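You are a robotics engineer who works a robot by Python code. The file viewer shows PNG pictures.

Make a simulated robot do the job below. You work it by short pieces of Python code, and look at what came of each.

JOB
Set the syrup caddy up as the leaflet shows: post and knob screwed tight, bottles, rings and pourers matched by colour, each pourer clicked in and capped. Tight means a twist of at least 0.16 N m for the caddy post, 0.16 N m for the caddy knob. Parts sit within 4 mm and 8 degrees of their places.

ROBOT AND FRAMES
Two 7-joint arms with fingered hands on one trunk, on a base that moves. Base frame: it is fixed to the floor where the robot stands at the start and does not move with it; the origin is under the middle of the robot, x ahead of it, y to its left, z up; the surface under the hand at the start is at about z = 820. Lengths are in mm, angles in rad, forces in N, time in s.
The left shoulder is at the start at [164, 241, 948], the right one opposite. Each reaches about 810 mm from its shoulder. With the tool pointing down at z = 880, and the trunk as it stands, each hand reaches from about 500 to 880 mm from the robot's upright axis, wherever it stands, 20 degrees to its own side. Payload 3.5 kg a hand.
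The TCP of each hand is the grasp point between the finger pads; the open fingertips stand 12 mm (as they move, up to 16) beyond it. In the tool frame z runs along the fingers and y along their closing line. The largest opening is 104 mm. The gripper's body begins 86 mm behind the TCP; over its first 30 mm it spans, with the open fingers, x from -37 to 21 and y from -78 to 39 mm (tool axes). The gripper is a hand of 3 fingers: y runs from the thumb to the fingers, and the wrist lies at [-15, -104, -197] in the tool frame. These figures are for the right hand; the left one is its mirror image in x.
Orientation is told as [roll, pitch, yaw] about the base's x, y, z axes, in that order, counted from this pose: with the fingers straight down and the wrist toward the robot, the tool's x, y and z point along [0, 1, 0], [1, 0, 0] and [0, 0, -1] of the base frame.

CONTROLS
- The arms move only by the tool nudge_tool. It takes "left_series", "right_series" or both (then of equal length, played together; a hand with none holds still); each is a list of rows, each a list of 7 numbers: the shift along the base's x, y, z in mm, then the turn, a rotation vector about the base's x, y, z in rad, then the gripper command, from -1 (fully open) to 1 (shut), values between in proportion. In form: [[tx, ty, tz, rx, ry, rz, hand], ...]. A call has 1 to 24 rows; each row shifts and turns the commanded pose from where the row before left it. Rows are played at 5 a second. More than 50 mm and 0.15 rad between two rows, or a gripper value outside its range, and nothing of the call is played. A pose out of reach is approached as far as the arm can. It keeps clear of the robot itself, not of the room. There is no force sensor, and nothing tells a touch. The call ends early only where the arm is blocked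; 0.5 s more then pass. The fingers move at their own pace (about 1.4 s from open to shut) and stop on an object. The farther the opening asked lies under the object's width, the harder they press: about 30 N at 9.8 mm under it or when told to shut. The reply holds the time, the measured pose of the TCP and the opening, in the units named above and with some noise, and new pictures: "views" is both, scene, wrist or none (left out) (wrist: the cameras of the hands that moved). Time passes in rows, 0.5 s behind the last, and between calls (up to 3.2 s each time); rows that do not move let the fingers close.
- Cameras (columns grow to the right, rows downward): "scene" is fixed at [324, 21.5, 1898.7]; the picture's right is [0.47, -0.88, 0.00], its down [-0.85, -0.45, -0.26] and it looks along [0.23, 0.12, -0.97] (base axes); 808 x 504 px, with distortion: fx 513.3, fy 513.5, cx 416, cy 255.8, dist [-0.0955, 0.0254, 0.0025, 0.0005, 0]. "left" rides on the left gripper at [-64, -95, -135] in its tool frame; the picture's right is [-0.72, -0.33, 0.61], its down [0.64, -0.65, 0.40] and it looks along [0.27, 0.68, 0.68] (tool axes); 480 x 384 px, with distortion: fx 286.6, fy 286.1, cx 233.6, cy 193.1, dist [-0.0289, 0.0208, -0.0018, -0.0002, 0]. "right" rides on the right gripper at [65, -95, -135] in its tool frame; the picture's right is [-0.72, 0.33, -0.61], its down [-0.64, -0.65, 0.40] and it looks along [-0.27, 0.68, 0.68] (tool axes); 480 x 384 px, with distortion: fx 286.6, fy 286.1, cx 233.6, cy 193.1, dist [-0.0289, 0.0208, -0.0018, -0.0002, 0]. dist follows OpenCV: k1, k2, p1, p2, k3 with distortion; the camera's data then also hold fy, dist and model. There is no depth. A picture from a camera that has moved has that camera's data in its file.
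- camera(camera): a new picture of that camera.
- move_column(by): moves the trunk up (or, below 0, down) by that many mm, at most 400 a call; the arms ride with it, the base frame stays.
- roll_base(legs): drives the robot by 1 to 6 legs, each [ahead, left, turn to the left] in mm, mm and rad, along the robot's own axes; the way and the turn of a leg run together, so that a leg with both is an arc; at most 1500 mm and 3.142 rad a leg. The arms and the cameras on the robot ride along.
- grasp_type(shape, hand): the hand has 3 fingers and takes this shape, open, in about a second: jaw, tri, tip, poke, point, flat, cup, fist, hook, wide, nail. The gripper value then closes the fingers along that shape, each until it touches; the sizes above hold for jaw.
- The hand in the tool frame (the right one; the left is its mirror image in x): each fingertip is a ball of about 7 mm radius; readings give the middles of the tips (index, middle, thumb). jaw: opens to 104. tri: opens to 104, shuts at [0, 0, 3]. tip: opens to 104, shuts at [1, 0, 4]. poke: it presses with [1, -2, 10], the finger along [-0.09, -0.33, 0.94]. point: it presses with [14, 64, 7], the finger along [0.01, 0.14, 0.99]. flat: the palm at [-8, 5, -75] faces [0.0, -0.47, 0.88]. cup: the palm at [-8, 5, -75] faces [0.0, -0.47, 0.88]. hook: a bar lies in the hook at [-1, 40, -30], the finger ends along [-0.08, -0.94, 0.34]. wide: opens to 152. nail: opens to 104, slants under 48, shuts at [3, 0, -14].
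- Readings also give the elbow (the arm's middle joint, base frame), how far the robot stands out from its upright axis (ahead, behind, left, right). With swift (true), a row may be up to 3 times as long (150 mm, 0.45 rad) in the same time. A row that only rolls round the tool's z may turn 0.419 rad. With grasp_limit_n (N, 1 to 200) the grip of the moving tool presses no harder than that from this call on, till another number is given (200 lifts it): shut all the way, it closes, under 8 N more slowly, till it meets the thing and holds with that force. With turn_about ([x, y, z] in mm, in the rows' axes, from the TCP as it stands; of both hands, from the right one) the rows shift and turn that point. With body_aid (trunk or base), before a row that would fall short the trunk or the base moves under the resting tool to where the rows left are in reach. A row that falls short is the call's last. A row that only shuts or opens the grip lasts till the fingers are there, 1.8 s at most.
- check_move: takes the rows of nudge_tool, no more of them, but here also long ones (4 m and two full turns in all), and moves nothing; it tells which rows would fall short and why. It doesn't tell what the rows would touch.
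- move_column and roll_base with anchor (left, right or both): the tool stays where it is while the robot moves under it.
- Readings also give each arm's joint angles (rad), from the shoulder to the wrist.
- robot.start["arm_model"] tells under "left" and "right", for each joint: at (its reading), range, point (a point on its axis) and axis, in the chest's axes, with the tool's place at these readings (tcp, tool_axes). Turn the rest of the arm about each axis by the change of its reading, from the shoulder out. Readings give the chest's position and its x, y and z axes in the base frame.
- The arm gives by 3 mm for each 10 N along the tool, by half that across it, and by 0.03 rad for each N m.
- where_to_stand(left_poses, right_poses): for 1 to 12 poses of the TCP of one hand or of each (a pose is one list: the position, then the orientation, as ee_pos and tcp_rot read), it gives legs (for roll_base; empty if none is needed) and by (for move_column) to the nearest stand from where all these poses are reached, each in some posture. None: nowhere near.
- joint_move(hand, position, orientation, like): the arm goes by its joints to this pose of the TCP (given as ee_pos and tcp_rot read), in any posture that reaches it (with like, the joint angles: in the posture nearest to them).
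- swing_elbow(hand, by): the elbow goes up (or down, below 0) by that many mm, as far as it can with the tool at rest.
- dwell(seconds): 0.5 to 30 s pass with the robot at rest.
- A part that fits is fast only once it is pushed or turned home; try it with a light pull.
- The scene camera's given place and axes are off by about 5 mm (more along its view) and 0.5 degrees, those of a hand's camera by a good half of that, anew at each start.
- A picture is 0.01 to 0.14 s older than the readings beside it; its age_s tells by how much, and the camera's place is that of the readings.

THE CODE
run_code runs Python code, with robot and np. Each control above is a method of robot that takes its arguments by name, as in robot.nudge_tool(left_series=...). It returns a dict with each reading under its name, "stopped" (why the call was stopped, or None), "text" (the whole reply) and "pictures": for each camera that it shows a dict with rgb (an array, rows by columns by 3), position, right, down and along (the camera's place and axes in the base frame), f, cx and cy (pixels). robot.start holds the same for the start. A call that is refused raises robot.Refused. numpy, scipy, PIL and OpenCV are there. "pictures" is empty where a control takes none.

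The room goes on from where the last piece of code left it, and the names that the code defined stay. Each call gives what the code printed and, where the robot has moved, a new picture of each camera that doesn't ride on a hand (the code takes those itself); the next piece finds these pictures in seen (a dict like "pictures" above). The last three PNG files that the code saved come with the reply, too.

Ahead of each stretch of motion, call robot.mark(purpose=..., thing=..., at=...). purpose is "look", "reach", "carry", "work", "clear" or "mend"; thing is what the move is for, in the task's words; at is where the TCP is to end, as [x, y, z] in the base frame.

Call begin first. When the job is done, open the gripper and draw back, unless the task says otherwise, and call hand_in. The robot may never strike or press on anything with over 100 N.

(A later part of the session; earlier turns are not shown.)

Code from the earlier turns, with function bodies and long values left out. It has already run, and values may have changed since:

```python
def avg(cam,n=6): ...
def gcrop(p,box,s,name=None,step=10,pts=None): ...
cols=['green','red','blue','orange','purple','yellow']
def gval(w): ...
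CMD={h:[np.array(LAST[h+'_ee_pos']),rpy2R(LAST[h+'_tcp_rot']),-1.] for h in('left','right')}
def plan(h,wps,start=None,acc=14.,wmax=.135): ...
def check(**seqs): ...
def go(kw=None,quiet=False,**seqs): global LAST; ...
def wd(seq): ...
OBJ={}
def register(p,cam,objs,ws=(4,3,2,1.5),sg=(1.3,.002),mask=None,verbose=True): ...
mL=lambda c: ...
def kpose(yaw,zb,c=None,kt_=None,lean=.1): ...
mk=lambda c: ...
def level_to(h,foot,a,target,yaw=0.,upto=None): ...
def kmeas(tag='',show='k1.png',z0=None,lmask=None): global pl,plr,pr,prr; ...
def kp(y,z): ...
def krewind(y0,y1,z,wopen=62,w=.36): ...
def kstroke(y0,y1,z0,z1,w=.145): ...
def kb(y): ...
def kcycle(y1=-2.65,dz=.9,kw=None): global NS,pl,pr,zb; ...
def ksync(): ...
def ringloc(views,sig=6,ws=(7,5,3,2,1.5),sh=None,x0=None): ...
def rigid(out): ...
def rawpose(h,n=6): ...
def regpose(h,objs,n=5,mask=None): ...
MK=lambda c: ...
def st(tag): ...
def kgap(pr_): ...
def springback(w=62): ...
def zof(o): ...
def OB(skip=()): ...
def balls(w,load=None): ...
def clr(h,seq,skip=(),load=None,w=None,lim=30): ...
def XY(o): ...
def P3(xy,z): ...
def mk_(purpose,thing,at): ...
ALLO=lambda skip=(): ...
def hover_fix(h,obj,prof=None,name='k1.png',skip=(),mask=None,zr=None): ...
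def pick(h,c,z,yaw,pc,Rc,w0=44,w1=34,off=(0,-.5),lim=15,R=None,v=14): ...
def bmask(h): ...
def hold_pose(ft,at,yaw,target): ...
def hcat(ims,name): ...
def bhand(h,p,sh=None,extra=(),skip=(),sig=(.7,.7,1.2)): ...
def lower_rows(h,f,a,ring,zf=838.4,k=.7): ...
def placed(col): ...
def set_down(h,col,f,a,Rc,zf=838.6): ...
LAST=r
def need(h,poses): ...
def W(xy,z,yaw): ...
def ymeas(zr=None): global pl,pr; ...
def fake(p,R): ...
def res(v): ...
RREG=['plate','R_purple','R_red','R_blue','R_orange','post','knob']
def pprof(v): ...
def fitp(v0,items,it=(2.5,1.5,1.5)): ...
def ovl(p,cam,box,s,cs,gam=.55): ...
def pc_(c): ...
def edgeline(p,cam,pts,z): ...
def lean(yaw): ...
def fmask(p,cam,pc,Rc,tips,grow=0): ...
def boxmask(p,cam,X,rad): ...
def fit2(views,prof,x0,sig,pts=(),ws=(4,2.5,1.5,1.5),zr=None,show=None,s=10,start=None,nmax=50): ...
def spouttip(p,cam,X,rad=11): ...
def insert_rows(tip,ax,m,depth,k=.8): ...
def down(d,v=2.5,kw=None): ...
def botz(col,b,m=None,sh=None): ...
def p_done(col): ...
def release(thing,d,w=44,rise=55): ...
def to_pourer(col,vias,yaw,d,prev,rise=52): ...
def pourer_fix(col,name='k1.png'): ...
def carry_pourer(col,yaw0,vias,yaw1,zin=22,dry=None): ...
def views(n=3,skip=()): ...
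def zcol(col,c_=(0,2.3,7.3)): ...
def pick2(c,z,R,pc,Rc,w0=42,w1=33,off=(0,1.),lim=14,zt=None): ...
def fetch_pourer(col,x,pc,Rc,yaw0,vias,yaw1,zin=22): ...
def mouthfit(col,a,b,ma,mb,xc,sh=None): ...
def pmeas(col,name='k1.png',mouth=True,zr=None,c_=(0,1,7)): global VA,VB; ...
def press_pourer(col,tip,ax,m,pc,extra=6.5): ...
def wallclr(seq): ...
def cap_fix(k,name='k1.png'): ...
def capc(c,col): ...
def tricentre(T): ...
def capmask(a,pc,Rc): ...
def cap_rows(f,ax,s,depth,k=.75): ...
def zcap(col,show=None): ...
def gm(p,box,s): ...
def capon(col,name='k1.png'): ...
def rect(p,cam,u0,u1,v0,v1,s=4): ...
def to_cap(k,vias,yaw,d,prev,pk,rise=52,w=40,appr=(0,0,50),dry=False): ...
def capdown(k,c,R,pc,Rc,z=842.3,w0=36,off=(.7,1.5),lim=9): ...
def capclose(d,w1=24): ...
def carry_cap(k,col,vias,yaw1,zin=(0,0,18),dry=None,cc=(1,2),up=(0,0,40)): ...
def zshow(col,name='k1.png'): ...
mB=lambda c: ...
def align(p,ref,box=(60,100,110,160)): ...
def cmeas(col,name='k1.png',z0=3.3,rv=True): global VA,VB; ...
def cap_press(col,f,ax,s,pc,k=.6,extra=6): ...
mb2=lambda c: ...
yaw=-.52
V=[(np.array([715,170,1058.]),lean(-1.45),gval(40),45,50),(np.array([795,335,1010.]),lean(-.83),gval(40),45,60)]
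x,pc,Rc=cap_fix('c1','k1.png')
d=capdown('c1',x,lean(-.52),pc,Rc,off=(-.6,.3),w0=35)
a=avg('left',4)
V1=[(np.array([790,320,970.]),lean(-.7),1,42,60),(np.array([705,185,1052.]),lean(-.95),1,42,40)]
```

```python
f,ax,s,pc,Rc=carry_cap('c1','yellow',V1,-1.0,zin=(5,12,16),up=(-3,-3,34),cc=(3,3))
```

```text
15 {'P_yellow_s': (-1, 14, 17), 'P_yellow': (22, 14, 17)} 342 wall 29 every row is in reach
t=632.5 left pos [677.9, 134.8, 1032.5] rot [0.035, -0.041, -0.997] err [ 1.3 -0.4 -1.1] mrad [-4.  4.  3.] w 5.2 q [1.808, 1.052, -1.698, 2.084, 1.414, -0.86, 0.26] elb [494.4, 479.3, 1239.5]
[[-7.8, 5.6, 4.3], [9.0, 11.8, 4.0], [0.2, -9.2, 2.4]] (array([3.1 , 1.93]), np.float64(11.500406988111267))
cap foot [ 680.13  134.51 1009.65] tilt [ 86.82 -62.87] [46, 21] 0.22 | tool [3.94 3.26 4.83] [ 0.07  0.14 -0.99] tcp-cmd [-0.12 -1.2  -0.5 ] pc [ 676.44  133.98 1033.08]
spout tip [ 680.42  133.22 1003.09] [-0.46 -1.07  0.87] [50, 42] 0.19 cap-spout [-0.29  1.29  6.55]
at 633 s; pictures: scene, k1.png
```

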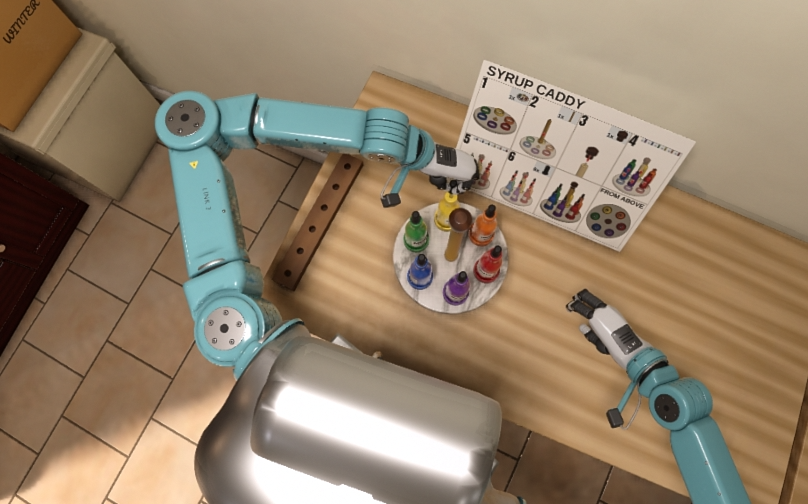

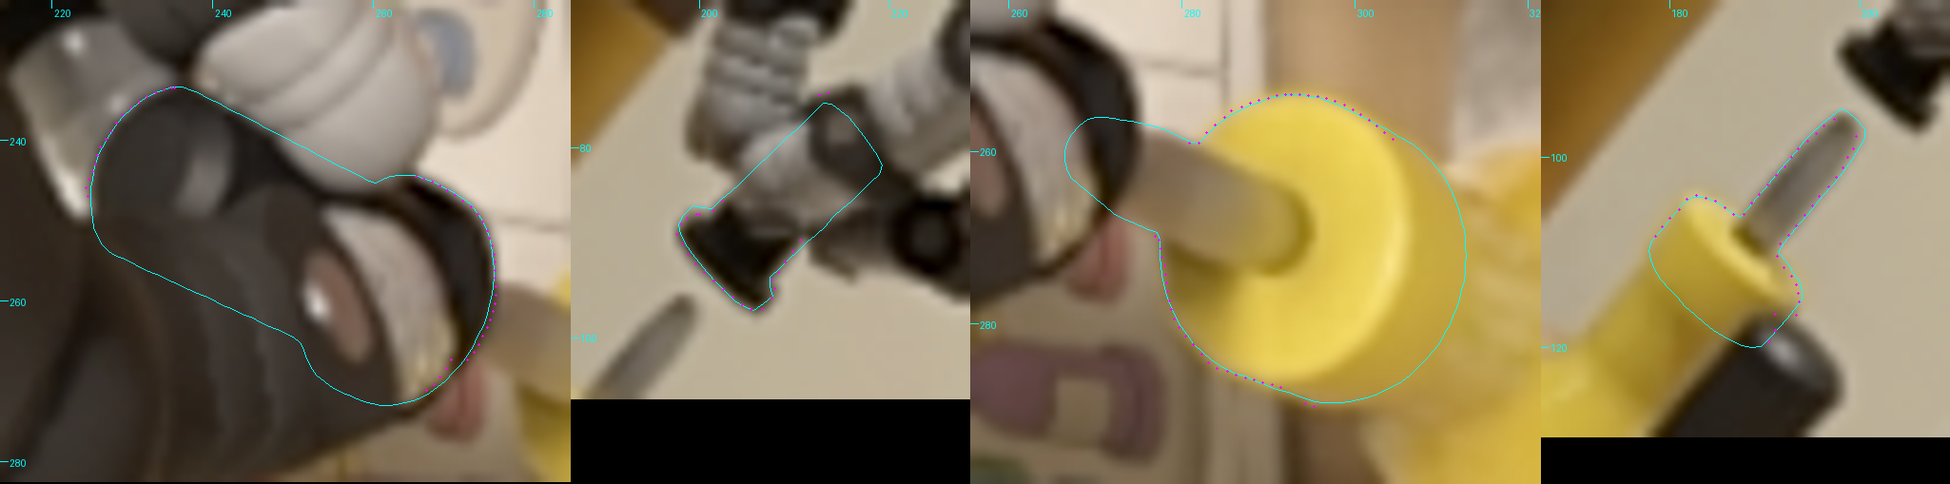

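```python
sq=cap_rows(f,ax,s,31.3,k=.7);print(clr('left',sq,skip=('c1',),w=12))
g=cap_press('yellow',f,ax,s,pc,k=.7,extra=4)
```

```text
{'P_yellow_s': (-1, 12, 0), 'P_yellow': (5, 12, 0), 'B_yellow_n': (18, 12, 7), 'knob': (29, 11, 10)}
t=635.4 left pos [678.0, 133.2, 998.5] rot [0.067, -0.115, -1.003] err [ 2.6 -1.7  3.1] mrad [-5. -2. -1.] w 5.0 q [1.721, 1.089, -1.752, 2.128, 1.211, -0.714, 0.335] elb [486.5, 489.3, 1225.1]
[[-8.9, 5.6, 3.5], [9.0, 11.8, 4.0], [0.2, -9.2, 2.4]]
give 3.3 tcp above collar 22.4
at 635 s; pictures: scene, k1.png
```

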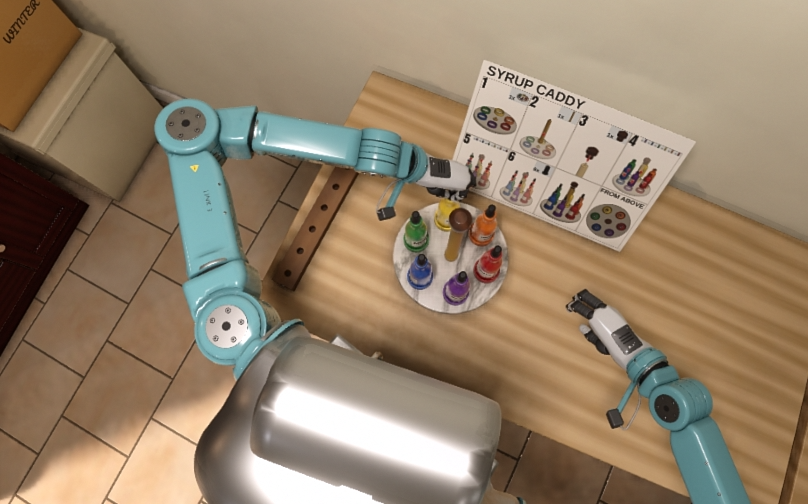

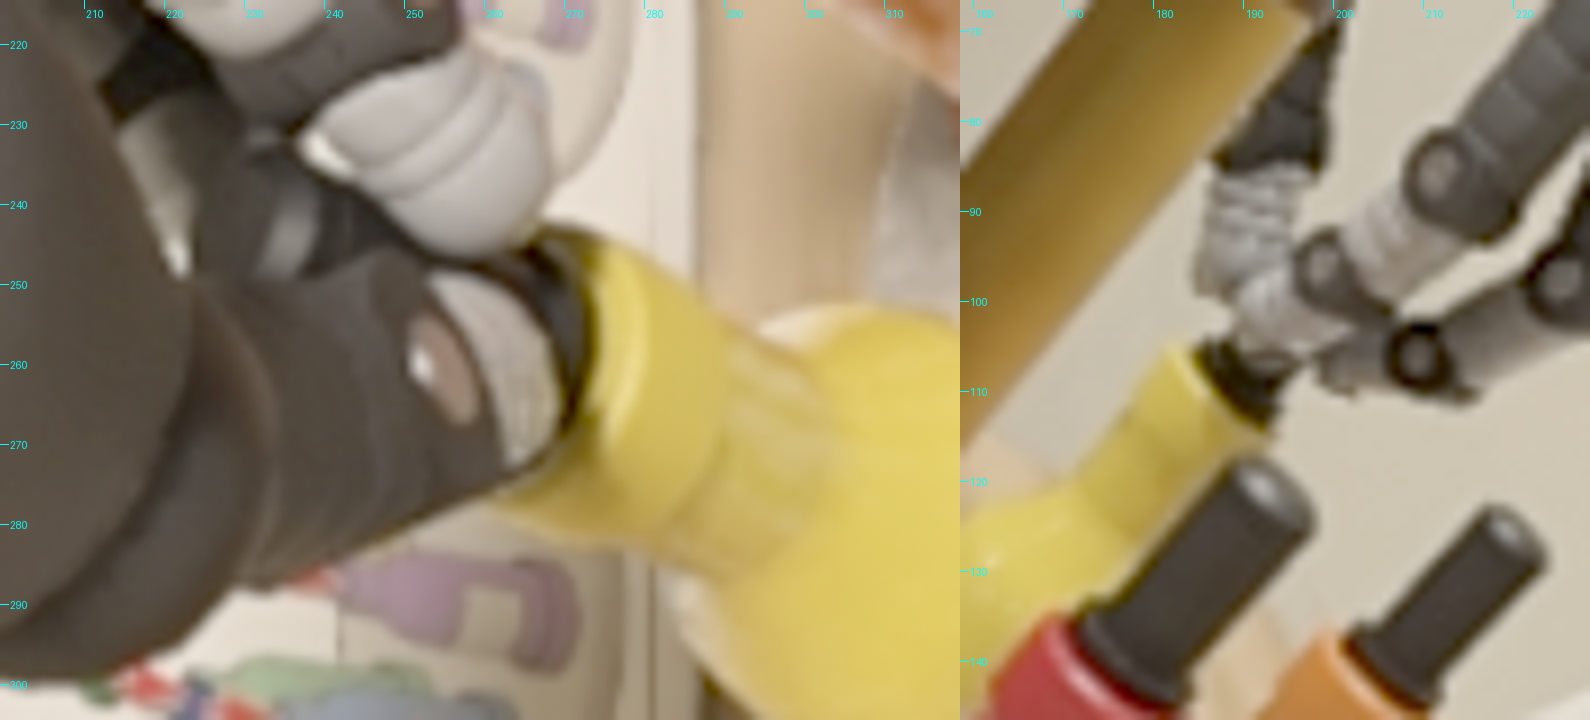

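```python
OBJ['c1']=['cap','oncollar',s[:2].copy()]
p0,R0_=CMD['left'][:2];p1=p0+[0,0,3.];pe=np.array([680,310,1075.])
sq=plan('left',[(p1+[0,0,54],R0_,gval(40),25,18),(np.array([680,215,1068.]),lean(-1.1),gval(50),40,30),(pe,lean(-1.25),-1.,35)],start=[p1,R0_,gval(40)])
n=len(sq);pr0,Rr0,g0=CMD['right'];sr=[(pr0,Rr0,g0+(-1-g0)*min(1,(i+1)/max(n-1,1))) for i in range(n)]
print(n,clr('left',sq),wallclr(sq),min(wd(sq)),check(left=sq)[1])
cl_=clr('left',sq);assert min([v[0] for k_,v in cl_.items() if 'yellow' not in k_ and k_!='c1']+[99])>10
mk_('clear','cap',pe)
go(left=[(p1,R0_,1.),(p1,R0_,gval(40))],quiet=True)
r=go(left=sq,right=sr)
ps=avg('scene',6);pl=avg('left',6);pr=avg('right',6)
hcat([gcrop(ps,(380,50,710,330),3.4,step=40),gcrop(ps,(385,185,520,320),6,step=20)],'k1.png')
hcat([gm(pl,(200,0,480,240),3.6),gm(pr,(0,10,240,260),3.6)],'k2.png')
```

```text
9 {'B_yellow_n': (28, 0, 7), 'P_yellow': (18, 0, 0), 'P_yellow_s': (12, 0, 0), 'c1': (7, 0, 0), 'c4': (29, 0, 9)} 220 330 every row is in reach
t=639.3 left pos [681.9, 308.8, 1074.6] rot [0.042, -0.049, -1.248] err [ 1.9 -1.2 -0.4] mrad [-8. -5.  2.] w 102.8 q [1.805, 1.415, -1.562, 1.81, 2.051, -1.14, -0.77] elb [404.8, 546.6, 1233.2]
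t=639.3 right pos [575.5, -176.8, 1010.7] rot [0.012, -0.418, 0.983] err [-1.2  1.3 -0.4] mrad [-4. 10. -2.] w 97.8 q [1.37, 1.248, -1.487, 2.164, 1.859, -0.443, -0.552] elb [273.9, -504.3, 1184.8]
at 643 s; pictures: scene, k1.png, k2.png
```

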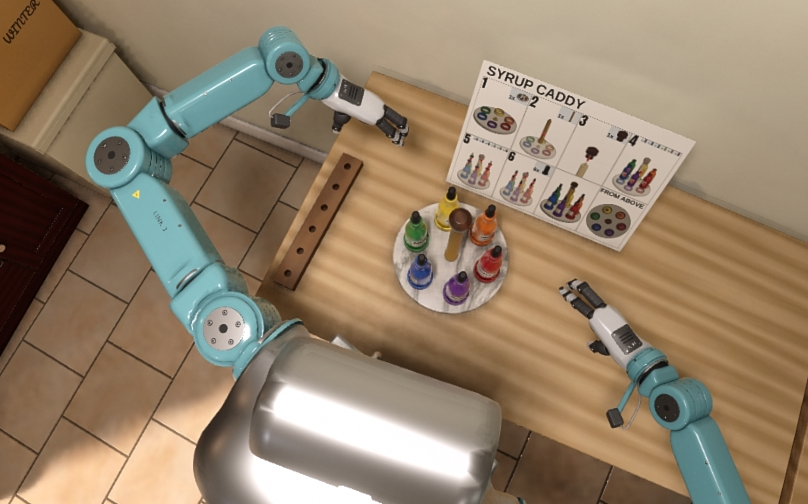

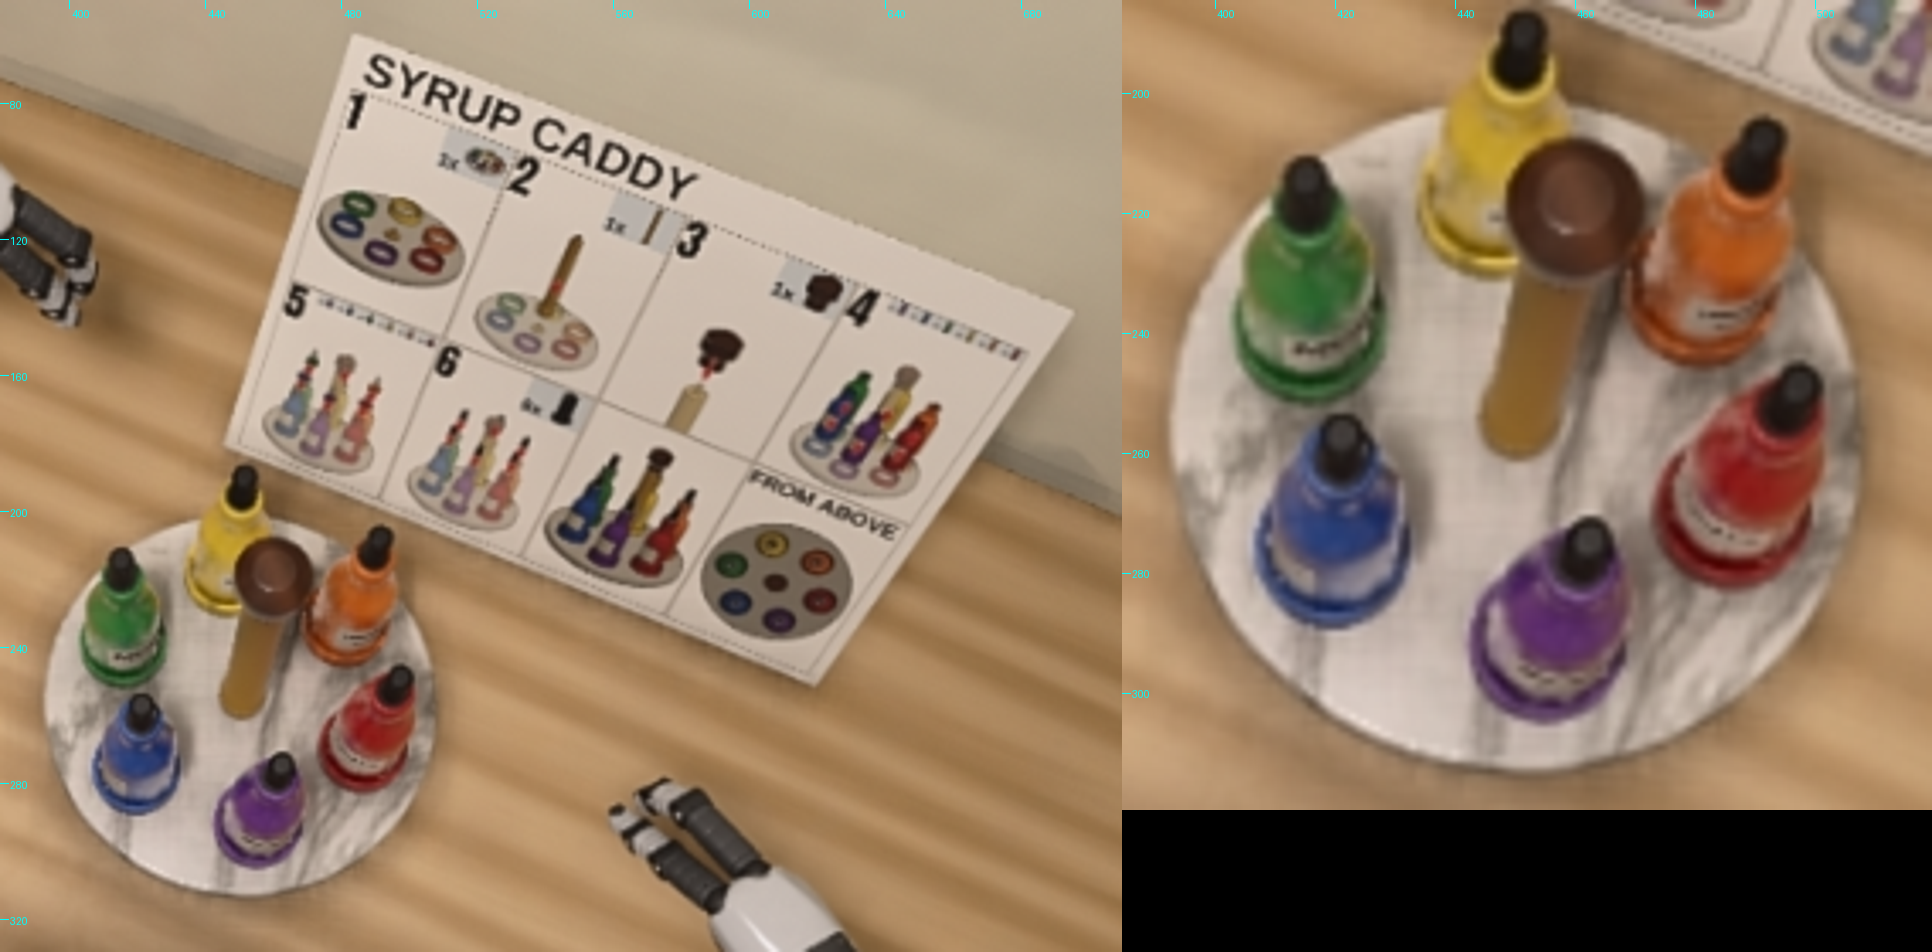

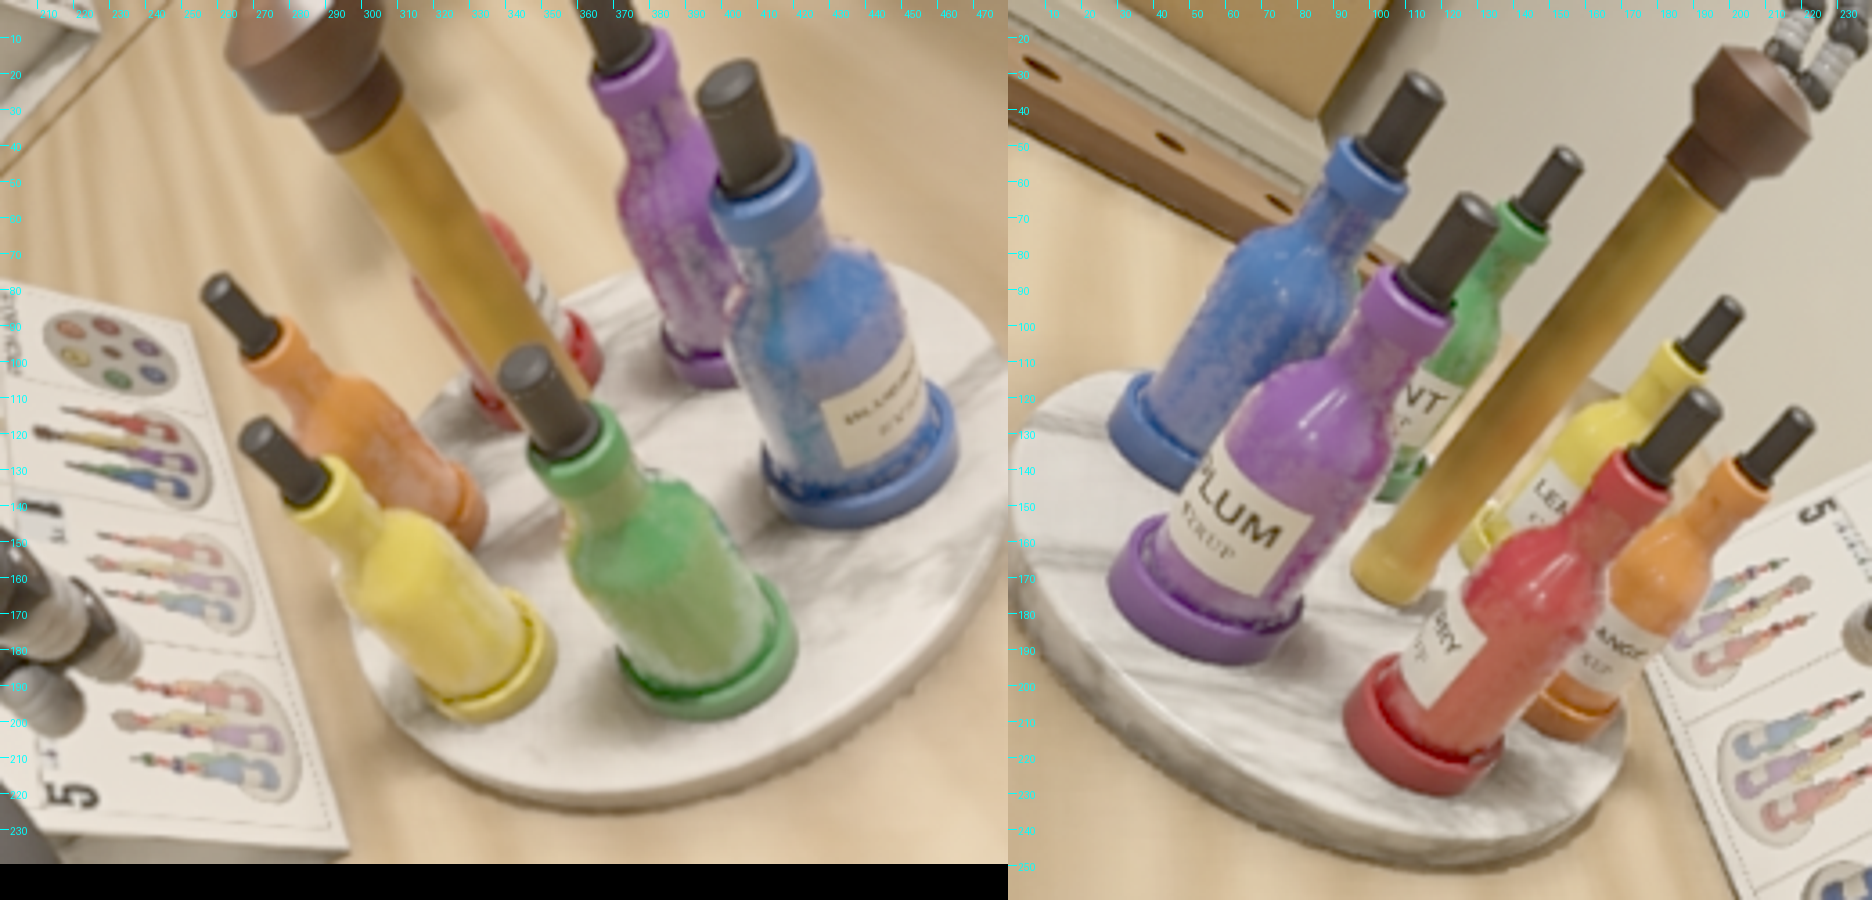

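```python
prr=register(pr,'right',RREG,verbose=False);plr=register(pl,'left',RREG,verbose=False)
CAP2=[[11.3,-11.4],[12.1,-10.6],[12.1,-.8],[11.3,-.01],[8.4,0],[9.05,.6],[9.05,4.],[6.7,5.6],[6.6,31.2],[5.8,32.]]
ims=[]
for col in cols:
    vs=[(prr,'right',None),(ps,'scene',None)]+([(plr,'left',None)] if col!='red' else [])
    x=None;sh=[]
    for ws in ((3,2),(1.5,1.2)):x,n,e=fit2(vs,CAP2,P3(XY('B_'+col),975),(1.5,1.5,1.5,.03,.03,.02),ws=ws,start=x,show=sh if ws[0]==1.5 else None,zr=(-10.7,40))
    print(col,'cap foot',x[:3],'off ring centre %.1f mm'%np.linalg.norm(x[:2]-XY('R_'+col)),'tilt %.1f deg'%np.degrees(np.linalg.norm(x[3:5])),n,round(e,2));ims.append(sh[0])
hcat(ims,'k1.png')
print(LAST['text'][:1500])
```

```text
green cap foot [605.36 170.88 975.63] off ring centre 1.8 mm tilt 0.3 deg [59, 34, 87] 0.14
red cap foot [618.5    6.99 975.58] off ring centre 1.4 mm tilt 1.7 deg [74, 35] 0.16
blue cap foot [538.35 123.03 975.73] off ring centre 0.2 mm tilt 1.6 deg [80, 31, 98] 0.18
orange cap foot [684.61  51.57 975.41] off ring centre 0.9 mm tilt 0.9 deg [61, 29, 64] 0.14
purple cap foot [544.95  41.62 975.42] off ring centre 0.6 mm tilt 1.1 deg [89, 27, 58] 0.18
yellow cap foot [680.29 133.34 975.48] off ring centre 0.7 mm tilt 2.0 deg [55, 24, 65] 0.18
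time: 639.3
left_ee_pos: [681.9, 308.8, 1074.6]
left_tcp_rot: [0.042, -0.049, -1.248]
left_grip_width: 102.8
left_shape: tri
left_fingertips: [[-9.2, 56.2, 4.1], [7.9, 58.0, 4.0], [0.2, -58.7, 1.8]]
left_joint angles: [1.805, 1.415, -1.562, 1.81, 2.051, -1.14, -0.77]
left_elbow: [404.8, 546.6, 1233.2]
right_ee_pos: [575.5, -176.8, 1010.7]
right_tcp_rot: [0.012, -0.418, 0.983]
right_grip_width: 97.8
right_shape: tri
right_fingertips: [[9.3, 57.2, 3.3], [-8.5, 59.0, 4.5], [-1.0, -59.1, 1.5]]
right_joint angles: [1.37, 1.248, -1.487, 2.164, 1.859, -0.443, -0.552]
right_elbow: [273.9, -504.3, 1184.8]
left joints allow a turn about the tool's z of: [2.443, -3.316]
right joints allow a turn about the tool's z of: [0.0, -3.142]
trunk travel left (down, up): [-318.0, 436.0]
robot x, y, heading: [179.4, 40.7, -0.169]
stands out: [496.0, 240.0, 594.0, 583.0]
chest position: [222.4, 30.4, 1225.5]
chest axes: [[0.9802, -0.1631, -0.1124], [0.1642, 0.9864, 0.0], [0.1109, -0.0185, 0.9937]]
at 643 s; pictures: k1.png
```

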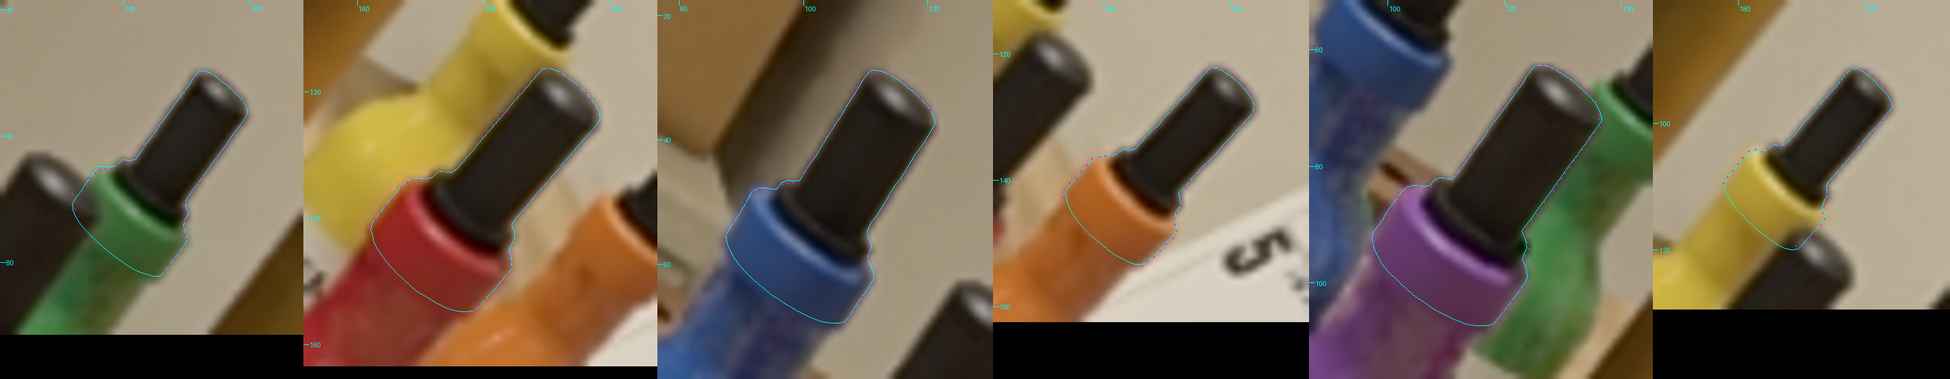

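Request:
hand_in()

```text
Handed in.
```

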